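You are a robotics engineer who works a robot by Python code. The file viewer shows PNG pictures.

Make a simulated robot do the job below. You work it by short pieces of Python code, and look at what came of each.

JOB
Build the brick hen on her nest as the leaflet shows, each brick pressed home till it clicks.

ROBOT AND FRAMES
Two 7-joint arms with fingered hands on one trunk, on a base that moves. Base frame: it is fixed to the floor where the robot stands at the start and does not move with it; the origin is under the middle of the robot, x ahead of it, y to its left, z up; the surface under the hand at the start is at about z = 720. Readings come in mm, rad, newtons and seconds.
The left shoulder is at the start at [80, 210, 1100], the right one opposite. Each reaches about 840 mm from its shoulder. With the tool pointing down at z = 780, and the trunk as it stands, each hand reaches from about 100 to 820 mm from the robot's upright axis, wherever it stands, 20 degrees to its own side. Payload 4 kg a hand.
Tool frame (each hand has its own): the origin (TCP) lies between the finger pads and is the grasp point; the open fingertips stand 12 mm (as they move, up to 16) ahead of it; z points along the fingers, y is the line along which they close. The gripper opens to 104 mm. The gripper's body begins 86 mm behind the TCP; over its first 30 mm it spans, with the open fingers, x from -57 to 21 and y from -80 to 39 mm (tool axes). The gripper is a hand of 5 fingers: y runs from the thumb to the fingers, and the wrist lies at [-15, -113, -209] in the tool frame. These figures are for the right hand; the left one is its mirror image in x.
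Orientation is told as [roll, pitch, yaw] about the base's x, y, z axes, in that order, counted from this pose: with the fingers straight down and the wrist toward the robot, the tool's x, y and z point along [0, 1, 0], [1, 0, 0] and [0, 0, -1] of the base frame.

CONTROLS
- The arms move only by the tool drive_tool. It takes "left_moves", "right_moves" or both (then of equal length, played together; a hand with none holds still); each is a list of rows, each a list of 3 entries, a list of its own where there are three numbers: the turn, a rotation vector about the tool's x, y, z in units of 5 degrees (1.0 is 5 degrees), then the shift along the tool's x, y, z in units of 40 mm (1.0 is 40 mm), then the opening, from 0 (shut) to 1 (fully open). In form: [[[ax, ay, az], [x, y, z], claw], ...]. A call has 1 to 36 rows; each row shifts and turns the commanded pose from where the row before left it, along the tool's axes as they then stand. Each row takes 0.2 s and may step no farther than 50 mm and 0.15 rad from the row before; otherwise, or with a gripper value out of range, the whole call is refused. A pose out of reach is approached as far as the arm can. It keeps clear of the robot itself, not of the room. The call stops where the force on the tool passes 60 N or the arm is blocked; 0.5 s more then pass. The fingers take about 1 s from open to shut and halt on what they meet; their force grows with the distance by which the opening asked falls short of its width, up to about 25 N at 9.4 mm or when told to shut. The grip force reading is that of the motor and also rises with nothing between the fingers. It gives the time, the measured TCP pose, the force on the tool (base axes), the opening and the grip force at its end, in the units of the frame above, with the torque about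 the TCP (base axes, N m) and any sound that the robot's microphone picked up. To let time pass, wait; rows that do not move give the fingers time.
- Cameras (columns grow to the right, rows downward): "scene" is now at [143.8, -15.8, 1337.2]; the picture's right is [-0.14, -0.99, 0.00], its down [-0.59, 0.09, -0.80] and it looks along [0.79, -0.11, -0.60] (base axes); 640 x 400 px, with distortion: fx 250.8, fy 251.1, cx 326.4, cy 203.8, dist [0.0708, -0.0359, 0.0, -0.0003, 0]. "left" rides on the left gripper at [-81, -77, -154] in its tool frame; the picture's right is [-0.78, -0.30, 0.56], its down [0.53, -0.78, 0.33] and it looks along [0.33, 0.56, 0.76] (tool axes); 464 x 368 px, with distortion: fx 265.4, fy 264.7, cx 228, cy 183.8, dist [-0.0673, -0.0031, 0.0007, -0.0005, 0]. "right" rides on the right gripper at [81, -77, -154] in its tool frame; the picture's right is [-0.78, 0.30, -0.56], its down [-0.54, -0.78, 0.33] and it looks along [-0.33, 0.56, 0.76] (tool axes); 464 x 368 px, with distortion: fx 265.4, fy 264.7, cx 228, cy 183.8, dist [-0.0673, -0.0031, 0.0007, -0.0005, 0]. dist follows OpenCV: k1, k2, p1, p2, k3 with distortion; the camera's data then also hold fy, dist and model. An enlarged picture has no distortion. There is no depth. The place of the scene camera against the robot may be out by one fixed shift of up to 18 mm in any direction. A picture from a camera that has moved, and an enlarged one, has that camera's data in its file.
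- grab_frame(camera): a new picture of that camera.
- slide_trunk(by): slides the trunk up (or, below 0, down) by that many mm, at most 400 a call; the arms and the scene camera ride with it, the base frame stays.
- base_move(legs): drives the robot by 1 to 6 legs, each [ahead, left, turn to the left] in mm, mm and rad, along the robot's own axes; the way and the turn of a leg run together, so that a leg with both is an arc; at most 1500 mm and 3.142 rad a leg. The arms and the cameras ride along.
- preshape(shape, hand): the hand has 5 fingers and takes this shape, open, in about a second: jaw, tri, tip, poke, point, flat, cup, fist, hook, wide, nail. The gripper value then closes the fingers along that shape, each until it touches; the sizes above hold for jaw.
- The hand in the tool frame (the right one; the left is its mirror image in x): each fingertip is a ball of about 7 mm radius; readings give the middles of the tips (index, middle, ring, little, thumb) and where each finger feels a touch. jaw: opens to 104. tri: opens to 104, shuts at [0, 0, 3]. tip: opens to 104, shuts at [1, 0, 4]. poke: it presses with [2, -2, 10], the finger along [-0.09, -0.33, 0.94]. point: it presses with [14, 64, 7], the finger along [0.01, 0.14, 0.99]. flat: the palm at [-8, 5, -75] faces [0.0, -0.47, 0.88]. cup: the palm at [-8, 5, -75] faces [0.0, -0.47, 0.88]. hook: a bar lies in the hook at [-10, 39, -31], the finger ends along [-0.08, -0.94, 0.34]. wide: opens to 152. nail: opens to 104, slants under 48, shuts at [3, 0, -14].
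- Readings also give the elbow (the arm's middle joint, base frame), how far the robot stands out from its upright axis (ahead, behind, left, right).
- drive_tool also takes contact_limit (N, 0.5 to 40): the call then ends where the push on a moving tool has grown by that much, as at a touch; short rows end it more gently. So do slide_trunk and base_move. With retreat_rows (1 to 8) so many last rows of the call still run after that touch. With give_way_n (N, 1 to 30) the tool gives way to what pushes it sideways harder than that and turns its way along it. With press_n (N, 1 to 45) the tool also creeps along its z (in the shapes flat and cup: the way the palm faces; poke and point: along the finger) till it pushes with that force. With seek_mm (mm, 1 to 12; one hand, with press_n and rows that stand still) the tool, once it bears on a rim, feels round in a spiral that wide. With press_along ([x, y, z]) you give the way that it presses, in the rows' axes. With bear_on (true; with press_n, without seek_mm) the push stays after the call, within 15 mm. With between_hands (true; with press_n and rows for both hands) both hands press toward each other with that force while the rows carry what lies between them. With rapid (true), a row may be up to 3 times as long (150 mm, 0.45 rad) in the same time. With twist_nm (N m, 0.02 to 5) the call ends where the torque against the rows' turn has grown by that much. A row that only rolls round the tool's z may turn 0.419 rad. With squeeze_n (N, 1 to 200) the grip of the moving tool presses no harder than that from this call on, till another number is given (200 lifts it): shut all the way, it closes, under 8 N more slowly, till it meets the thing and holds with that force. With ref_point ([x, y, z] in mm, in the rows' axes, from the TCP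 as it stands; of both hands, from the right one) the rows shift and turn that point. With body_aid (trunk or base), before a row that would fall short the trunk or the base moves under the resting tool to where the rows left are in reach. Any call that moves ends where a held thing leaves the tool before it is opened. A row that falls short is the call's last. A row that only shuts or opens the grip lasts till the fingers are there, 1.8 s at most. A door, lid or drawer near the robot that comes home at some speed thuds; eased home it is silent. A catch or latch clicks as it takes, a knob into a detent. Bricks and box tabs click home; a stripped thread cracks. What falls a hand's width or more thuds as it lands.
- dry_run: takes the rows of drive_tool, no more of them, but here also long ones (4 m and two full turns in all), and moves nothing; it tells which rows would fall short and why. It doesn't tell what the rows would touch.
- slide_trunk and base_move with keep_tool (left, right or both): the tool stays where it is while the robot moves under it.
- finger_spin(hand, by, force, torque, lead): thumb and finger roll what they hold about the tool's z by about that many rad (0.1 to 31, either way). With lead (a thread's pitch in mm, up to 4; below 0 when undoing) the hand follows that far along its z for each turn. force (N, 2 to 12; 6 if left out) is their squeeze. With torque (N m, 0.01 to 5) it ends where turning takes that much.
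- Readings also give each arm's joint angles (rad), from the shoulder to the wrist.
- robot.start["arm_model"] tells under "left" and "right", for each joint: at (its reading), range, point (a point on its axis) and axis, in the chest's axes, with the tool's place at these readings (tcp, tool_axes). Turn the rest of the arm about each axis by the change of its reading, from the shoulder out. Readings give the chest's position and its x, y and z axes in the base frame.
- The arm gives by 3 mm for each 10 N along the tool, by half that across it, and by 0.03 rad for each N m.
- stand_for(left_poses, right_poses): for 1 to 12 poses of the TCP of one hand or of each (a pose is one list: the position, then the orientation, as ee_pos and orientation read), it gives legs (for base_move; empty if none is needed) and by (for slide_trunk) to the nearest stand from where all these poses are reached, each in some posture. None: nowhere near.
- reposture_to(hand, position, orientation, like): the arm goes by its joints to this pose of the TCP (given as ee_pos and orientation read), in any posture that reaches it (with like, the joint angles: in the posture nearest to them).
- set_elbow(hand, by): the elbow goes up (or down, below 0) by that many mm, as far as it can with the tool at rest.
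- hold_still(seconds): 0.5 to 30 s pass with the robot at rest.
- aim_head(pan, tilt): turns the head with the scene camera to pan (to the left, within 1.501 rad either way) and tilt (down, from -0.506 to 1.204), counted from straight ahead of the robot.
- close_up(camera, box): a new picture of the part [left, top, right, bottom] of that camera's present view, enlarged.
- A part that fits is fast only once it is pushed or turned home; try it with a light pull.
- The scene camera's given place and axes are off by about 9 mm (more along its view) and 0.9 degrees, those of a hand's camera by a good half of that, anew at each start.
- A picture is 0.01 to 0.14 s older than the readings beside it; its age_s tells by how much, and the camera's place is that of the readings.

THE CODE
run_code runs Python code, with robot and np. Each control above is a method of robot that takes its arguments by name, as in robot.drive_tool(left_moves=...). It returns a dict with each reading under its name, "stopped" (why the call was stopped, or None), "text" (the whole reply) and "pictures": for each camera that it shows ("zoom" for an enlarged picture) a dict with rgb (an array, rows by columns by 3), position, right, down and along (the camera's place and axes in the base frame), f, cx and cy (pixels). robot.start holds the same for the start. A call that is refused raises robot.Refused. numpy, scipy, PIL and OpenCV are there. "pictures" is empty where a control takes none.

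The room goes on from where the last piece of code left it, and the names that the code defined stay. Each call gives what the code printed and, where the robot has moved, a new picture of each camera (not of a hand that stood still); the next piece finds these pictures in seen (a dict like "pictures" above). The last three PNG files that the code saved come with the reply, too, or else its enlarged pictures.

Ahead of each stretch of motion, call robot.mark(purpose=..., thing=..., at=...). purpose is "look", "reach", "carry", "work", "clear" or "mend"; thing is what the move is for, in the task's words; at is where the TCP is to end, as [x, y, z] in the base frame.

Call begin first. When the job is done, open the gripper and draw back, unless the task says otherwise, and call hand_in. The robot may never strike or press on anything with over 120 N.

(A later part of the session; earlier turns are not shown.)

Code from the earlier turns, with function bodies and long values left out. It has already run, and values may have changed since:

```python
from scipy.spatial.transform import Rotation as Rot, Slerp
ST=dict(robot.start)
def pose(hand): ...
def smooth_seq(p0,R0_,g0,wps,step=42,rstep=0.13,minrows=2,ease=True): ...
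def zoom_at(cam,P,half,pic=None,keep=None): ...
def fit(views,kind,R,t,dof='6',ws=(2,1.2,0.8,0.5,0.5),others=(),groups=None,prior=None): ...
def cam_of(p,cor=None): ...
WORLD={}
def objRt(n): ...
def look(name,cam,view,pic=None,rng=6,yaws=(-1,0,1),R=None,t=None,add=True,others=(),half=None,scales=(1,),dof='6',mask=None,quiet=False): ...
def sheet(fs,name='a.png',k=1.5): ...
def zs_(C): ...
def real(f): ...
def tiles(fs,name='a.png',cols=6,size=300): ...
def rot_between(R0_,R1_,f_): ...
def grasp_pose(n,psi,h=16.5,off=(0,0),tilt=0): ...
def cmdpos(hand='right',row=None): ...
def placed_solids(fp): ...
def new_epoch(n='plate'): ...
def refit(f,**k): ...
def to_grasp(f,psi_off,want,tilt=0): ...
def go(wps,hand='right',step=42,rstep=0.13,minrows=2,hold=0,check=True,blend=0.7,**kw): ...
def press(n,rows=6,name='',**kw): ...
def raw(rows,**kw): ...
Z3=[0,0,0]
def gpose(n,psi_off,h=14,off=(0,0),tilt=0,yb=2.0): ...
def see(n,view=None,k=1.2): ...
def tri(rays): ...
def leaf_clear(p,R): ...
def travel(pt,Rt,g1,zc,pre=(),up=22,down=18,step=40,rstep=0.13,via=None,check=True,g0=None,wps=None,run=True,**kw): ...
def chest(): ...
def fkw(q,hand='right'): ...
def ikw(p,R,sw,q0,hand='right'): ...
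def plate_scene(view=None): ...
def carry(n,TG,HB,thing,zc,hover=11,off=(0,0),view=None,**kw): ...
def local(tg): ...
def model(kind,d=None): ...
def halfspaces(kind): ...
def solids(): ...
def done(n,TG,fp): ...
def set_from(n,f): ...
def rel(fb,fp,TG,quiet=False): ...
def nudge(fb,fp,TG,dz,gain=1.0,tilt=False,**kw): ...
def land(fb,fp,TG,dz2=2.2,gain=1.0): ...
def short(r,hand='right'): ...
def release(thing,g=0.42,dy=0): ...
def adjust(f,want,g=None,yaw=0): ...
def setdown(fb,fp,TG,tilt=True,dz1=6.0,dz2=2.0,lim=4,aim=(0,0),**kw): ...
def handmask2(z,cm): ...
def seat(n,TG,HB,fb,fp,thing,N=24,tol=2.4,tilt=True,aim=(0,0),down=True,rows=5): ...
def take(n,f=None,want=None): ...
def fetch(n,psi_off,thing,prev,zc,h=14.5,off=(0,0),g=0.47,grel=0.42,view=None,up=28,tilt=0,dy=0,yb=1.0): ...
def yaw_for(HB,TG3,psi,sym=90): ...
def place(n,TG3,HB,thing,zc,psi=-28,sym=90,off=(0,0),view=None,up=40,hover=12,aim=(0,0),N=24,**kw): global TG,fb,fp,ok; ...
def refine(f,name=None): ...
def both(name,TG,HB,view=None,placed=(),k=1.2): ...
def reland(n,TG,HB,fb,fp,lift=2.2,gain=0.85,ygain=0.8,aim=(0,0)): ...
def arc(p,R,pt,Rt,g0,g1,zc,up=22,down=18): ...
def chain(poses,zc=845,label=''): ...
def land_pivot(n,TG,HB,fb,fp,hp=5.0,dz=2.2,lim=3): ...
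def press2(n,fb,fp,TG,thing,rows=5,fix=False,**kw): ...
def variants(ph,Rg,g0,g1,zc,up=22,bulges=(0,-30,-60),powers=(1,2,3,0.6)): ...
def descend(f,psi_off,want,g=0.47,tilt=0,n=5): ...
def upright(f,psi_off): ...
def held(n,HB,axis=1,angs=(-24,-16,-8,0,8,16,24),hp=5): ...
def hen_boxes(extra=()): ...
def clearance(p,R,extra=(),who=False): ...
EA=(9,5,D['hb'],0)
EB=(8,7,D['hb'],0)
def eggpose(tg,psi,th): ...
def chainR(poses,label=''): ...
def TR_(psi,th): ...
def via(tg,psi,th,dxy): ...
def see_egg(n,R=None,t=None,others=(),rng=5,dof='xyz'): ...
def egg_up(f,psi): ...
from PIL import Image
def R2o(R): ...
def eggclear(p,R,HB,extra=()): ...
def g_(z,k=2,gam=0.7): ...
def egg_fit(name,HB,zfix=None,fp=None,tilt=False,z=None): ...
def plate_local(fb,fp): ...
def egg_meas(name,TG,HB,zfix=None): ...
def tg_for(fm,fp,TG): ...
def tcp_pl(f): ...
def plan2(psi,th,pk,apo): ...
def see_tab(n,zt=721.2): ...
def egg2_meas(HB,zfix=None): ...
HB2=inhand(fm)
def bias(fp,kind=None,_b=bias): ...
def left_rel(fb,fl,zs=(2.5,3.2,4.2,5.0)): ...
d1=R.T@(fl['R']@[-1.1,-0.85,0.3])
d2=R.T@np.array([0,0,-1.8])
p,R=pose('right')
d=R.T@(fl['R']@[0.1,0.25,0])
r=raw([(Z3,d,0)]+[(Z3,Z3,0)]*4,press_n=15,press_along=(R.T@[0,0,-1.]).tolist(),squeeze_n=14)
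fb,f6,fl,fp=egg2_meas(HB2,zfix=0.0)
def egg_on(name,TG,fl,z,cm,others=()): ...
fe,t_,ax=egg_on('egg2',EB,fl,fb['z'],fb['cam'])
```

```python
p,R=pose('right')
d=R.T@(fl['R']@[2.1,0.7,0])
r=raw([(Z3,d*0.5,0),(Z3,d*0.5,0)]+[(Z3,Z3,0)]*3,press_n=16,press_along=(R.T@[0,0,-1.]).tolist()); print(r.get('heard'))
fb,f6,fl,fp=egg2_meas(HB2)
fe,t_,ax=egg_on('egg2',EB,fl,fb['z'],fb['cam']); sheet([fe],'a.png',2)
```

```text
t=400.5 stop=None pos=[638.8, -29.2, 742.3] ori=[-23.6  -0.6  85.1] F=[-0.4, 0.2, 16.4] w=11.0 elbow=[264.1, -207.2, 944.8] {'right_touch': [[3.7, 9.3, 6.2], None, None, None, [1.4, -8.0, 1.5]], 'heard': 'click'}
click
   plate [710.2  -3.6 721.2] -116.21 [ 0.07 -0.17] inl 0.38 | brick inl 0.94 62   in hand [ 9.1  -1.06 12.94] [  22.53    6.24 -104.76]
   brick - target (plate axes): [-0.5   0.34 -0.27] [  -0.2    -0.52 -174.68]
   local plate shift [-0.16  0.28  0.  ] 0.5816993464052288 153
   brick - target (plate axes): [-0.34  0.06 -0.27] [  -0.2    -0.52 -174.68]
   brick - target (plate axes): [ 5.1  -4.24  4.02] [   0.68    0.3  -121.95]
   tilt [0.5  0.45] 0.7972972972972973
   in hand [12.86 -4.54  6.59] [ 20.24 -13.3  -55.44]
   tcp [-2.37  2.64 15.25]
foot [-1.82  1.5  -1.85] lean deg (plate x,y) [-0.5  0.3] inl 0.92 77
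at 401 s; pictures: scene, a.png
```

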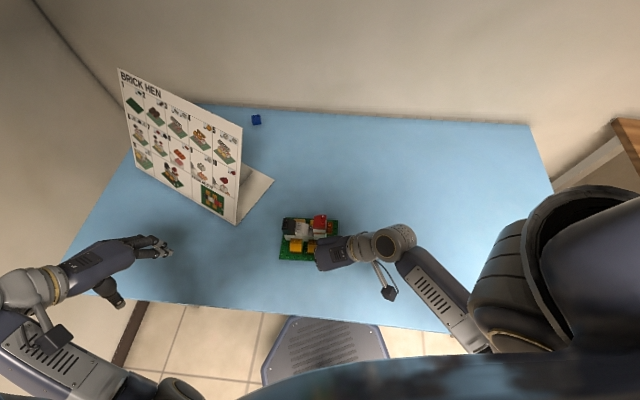

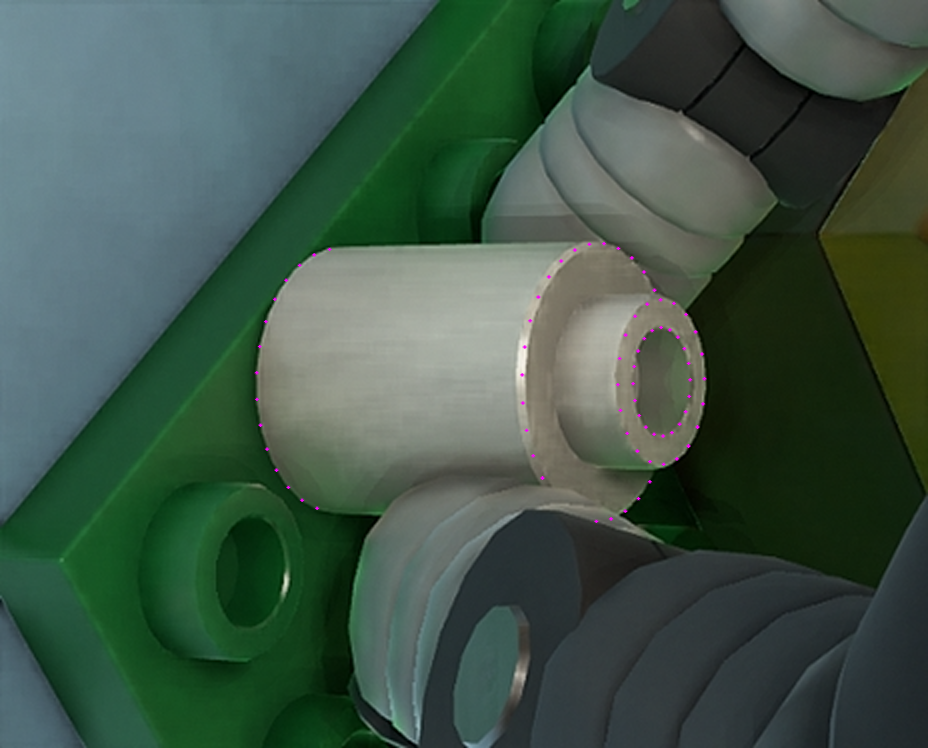

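```python
done('egg2',EB,fp)
r=release('white egg (1x1 round brick)',g=0.24)
print(r.get('right_touch'),ST['right_fingertips'][0],ST['right_fingertips'][4])
pm,R=pose('right'); pc=cmdpos(); print(pm,pc); Rw,tw=objRt('plate')
Rf=TR_(70,-15); pf=np.array([620,-240,850.])
wps=[(pc+Rw@[2,-6,8],R,0.24),(pc+Rw@[13,-32,26],R,0.26),(pc+Rw@[70,-62,60],rot_between(R,Rf,0.3),0.45),(pf,Rf,1.0)]
seq=smooth_seq(pc,R,0.24,wps,32,0.13); print(len(seq),[round(clearance(a,b)) for a,b,_ in seq],[round(g,2) for a,b,g in seq]); print([(Rw.T@(a-pc)).round(0).tolist() for a,b,_ in seq[:4]])
travel(pf,Rf,1.0,None,wps=wps,step=32,run=False)
```

```text
t=402.2 stop=None pos=[638.0, -29.9, 742.3] ori=[-23.   0.  85.] F=[0.2, -0.5, 0.2] w=24.9 elbow=[264.1, -207.2, 944.8] 
None [-0.1, 20.8, 3.9] [0.4, -21.2, 2.9]
[638.  -29.9 742.3] [638.78259597 -30.09929366 742.58717   ]
12 [-2, 21, 41, 63, 73, 80, 88, 95, 99, 99, 99, 99] [0.24, 0.26, 0.34, 0.41, 0.49, 0.58, 0.66, 0.74, 0.83, 0.91, 0.97, 1.0]
[[3.0, -9.0, 10.0], [13.0, -32.0, 26.0], [36.0, -44.0, 40.0], [59.0, -56.0, 53.0]]
ok 12 270
at 402 s; pictures: scene, right
```

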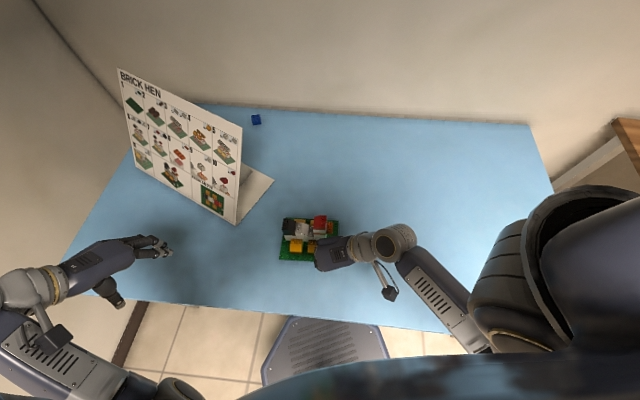

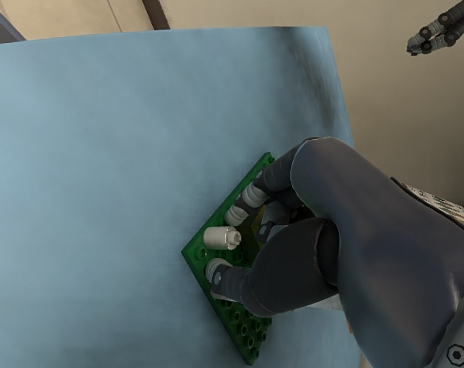

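```python
robot.mark(purpose='clear',thing='brick hen on her nest',at=pf.tolist())
r=travel(pf,Rf,1.0,None,wps=wps,step=32,squeeze_n=200)
fps=plate_scene(); zs=fps['z']; g_(zs,2,0.8).save('a.png')
fr=look('plate','right',None,rng=6,add=False); g_(fr['z'],2.4,0.75).save('b.png')
fL=look('plate','left',None,rng=6,add=False); g_(fL['z'],2.4,0.8).save('c.png')
```

```text
t=405.1 stop=None pos=[617.7, -242.6, 853.0] ori=[-15.   -0.2  70.2] F=[-0.1, -0.9, -0.1] w=96.5 elbow=[252.5, -281.6, 989.9] 
   rows 12 leaf 270 err [-2.3 -2.6  3. ] [ 0.23 -0.03  0.24] q [-0.944, -0.792, 1.361, 2.047, 1.414, -1.45, -1.527]
plate@scene build [710.53  -4.22 720.57] yaw -116.56 tilt [ 0.27 -0.11] inl 0.7 med 0.141 3075
plate@right build [710.33  -5.71 721.63] yaw -116.51 tilt [0.1  0.06] inl 0.53 med 0.219 2778
plate@left build [716.69  -5.03 725.81] yaw -117.18 tilt [ 0.06 -0.33] inl 0.21 med 0.587 1961
at 412 s; pictures: scene, right, a.png, b.png, c.png
```

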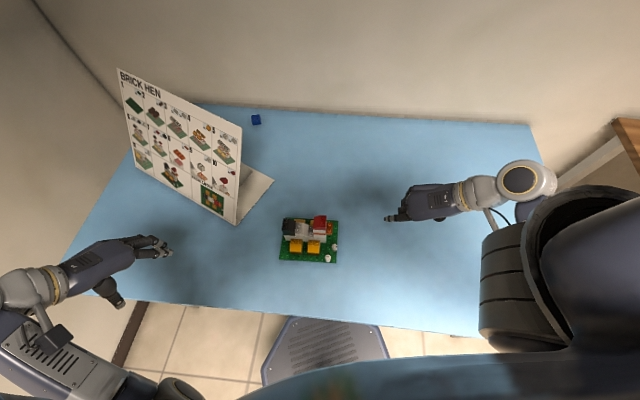

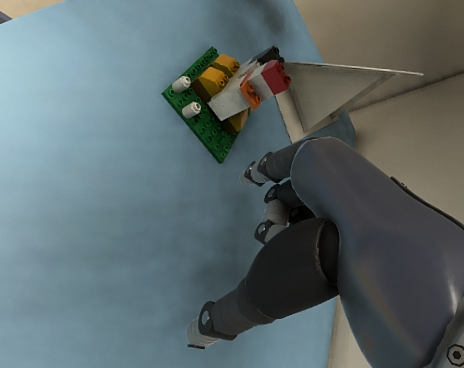

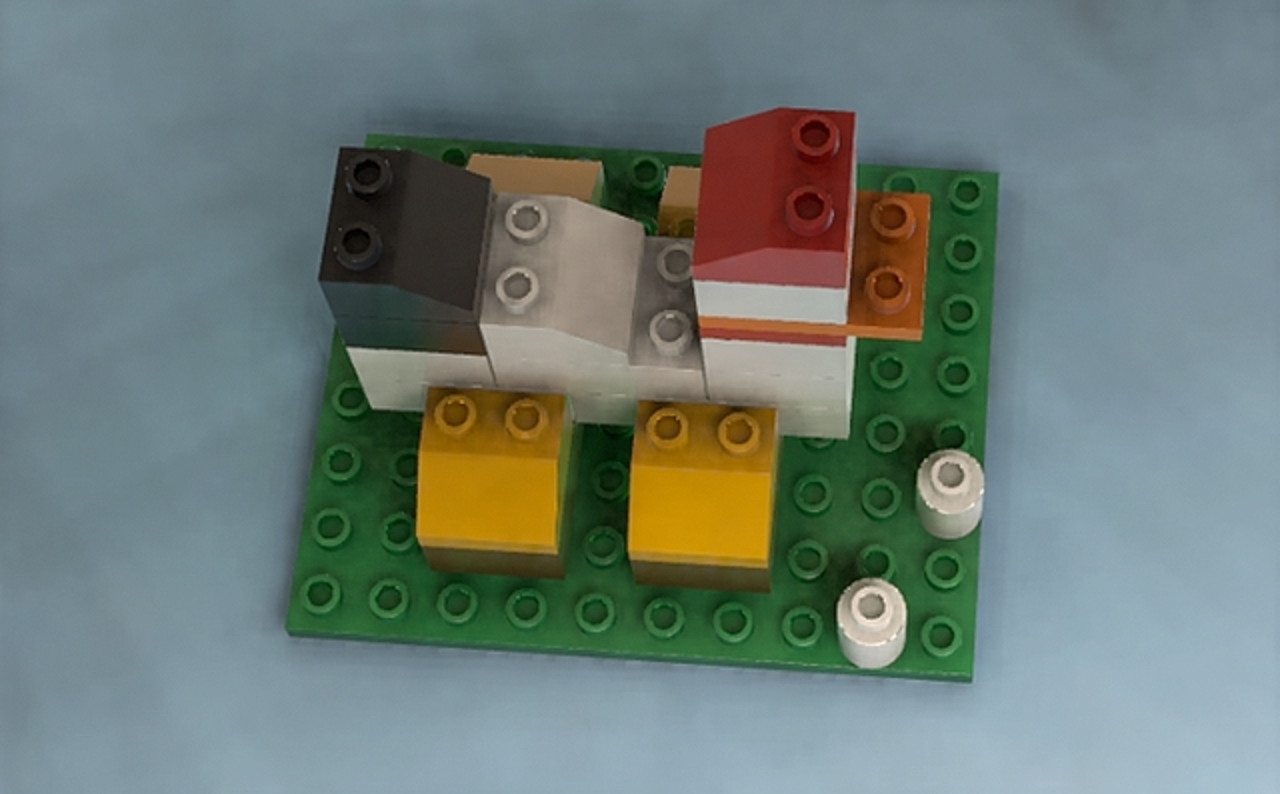

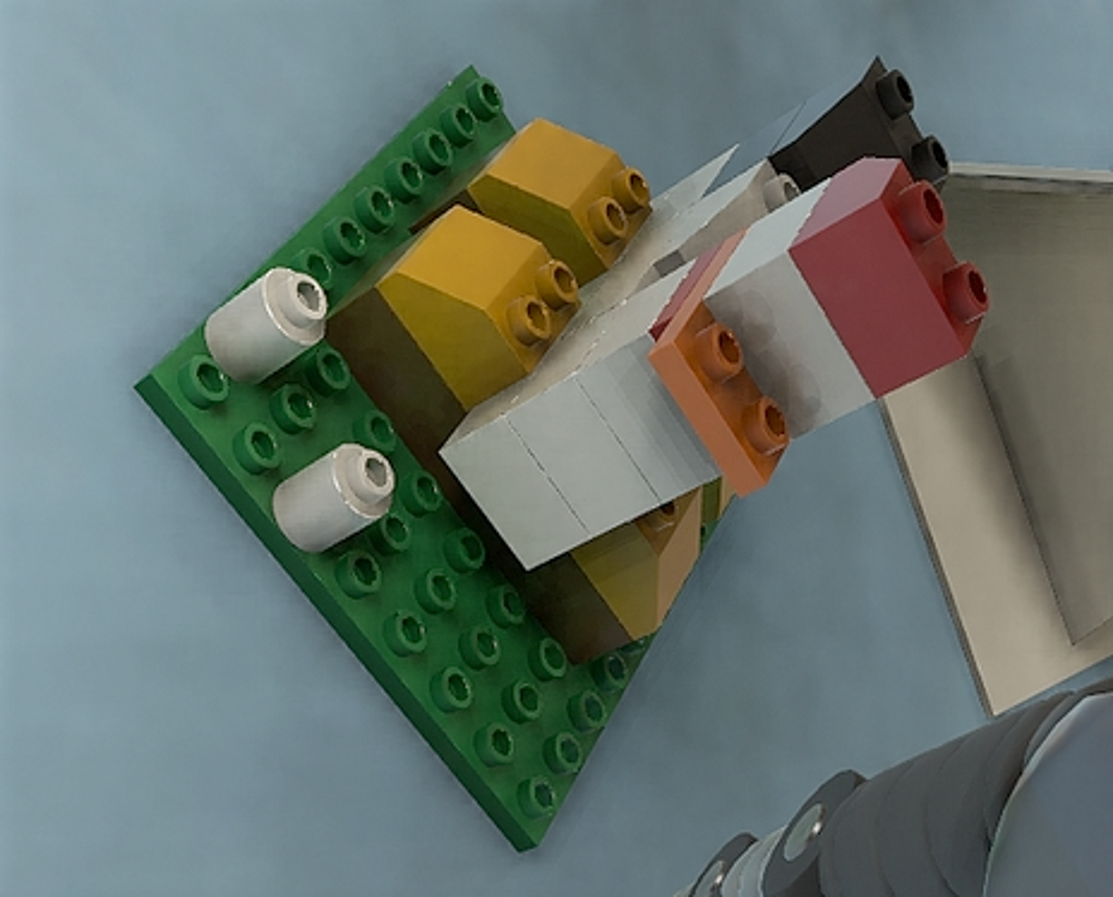

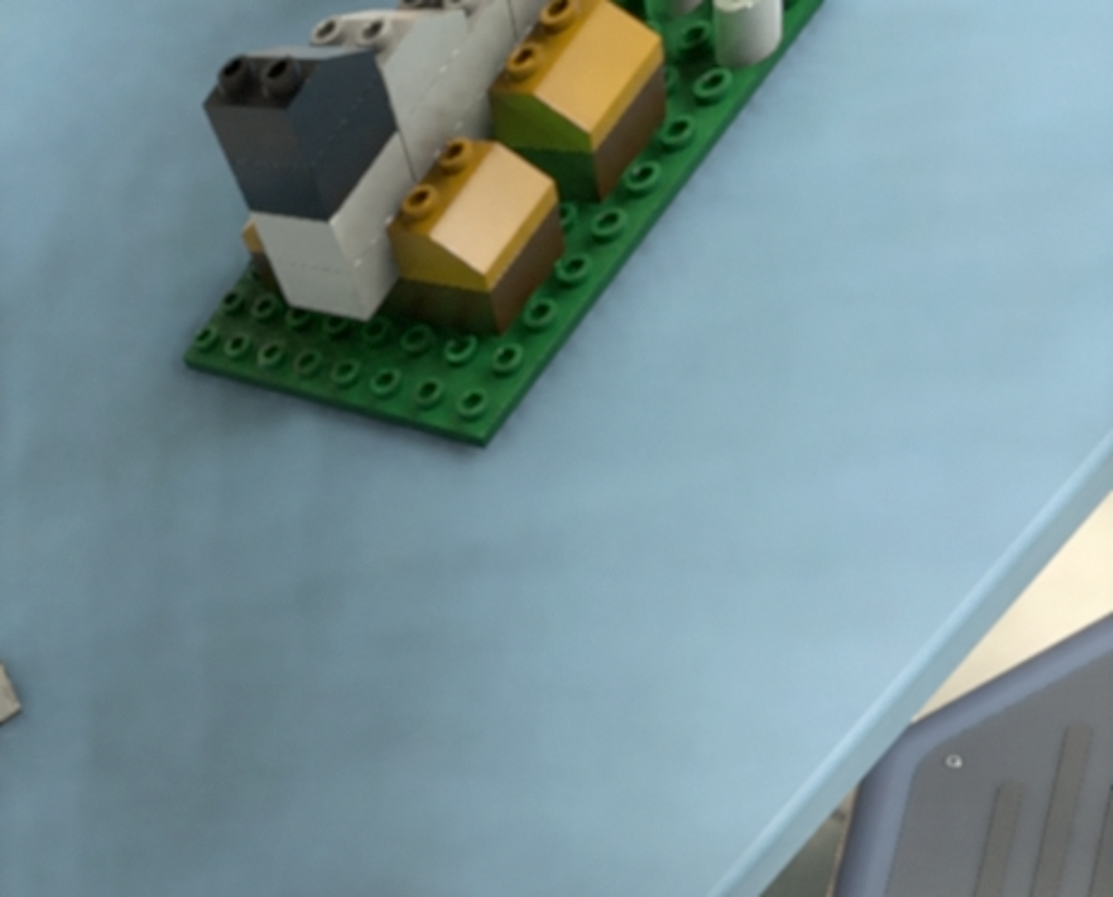

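View leaf.png

```text
The path leaf.png is not an absolute path, it should start with `/`. Maybe you meant /leaf.png?
```

```python
import os; print(os.getcwd())
for n,TG in (('egg1',EA),('egg2',EB)):
    c=fr['t']+fr['R']@np.array([(TG[0]-4.5)*16,(3.5-TG[1])*16,16]); z=zoom_at('right',c,39); cm=cam_of(z)
    fl=fit([(z,cm)],'build',fr['R'],fr['t'],dof='xy',ws=(1.0,0.7,0.5)); fe,t_,ax=egg_on(n,TG,fl,z,cm)
    if n=='egg1': f1=fe
sheet([f1,fe],'a.png',1.5)
Image.open('leaf.png').save('b.png')
print(np.linalg.norm(WORLD['plate'][:2]-WORLD['plate_1'][:2]),WORLD['plate'],ST['right_width'],ST['left_width'])
```

```text
/workdir/runs/start0
foot [-1.82  0.42 -1.11] lean deg (plate x,y) [ 1.6 -0.5] inl 0.95 81
foot [-2.56  0.28 -1.62] lean deg (plate x,y) [ 1.6 -0.3] inl 0.95 80
11.61703726949302 [ 710.51721228   -4.21550929 -116.55822194] 96.5 103.6
at 417 s; pictures: a.png, b.png
```

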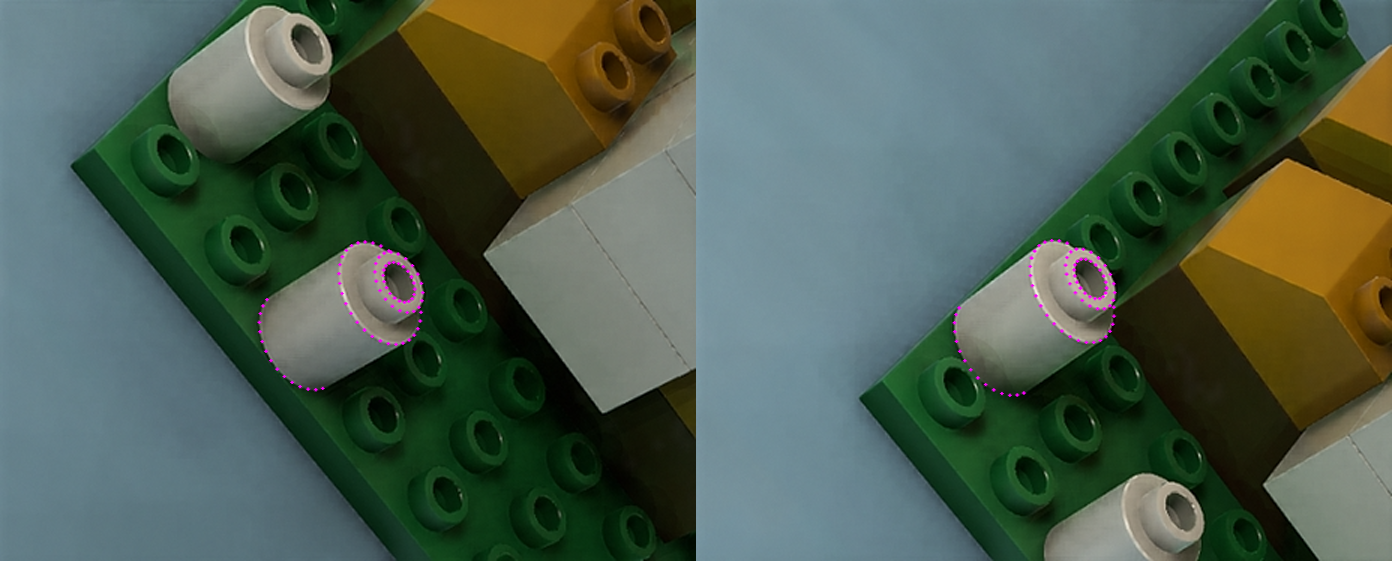

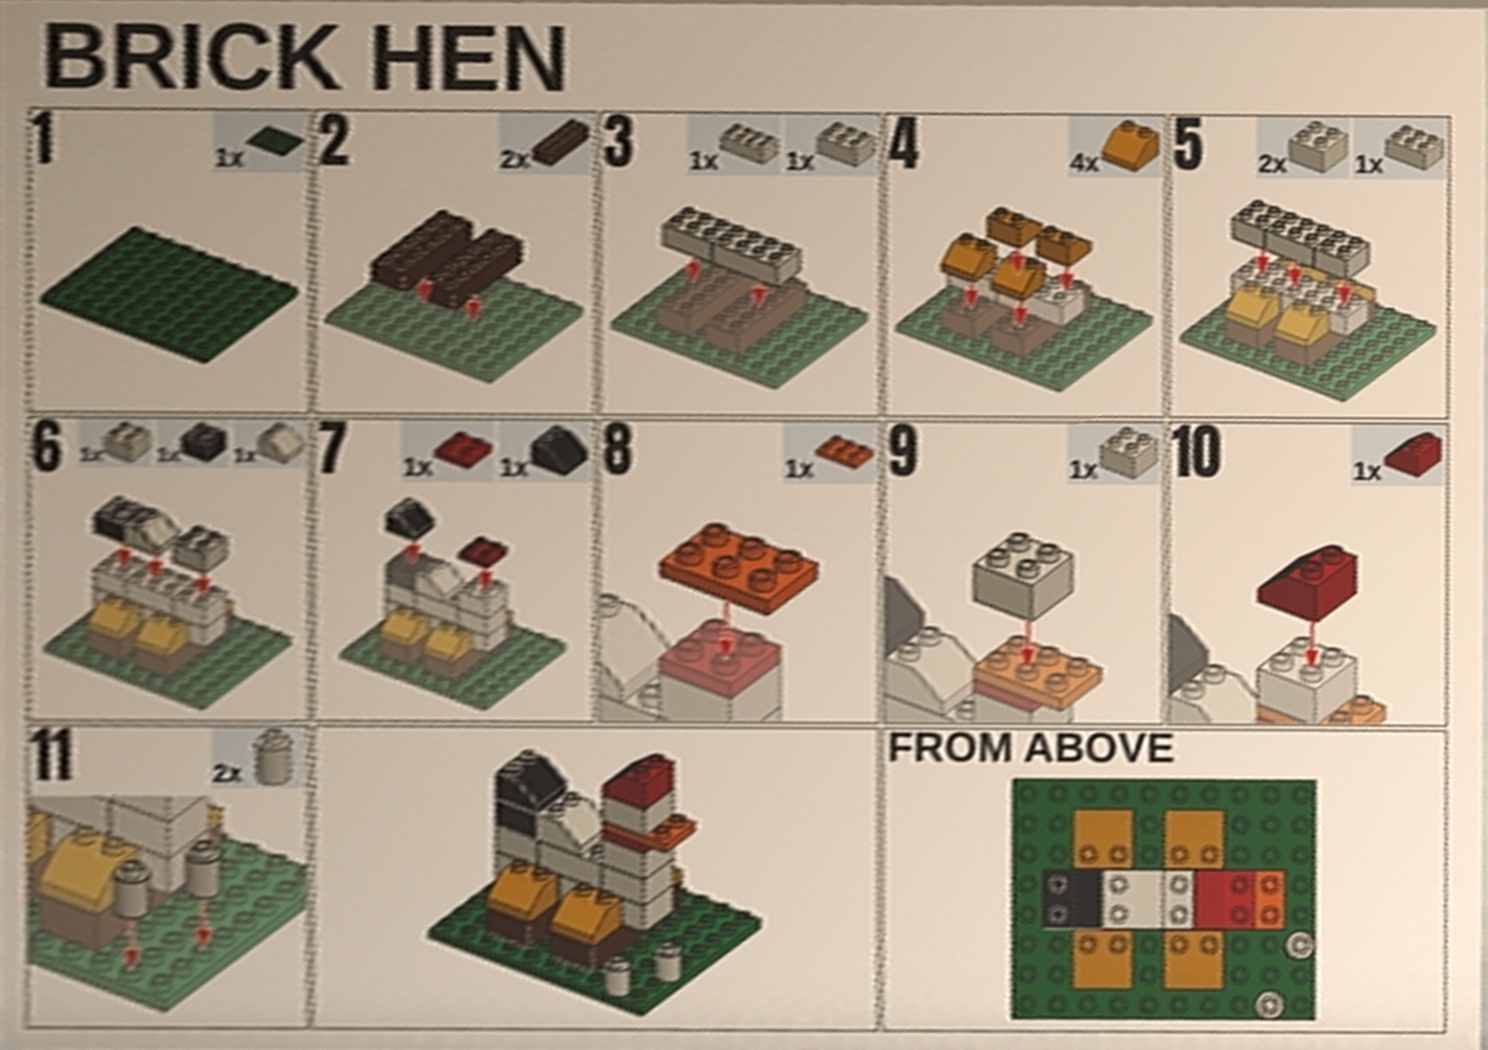

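Request:
hand_in()

```text
Handed in.
```

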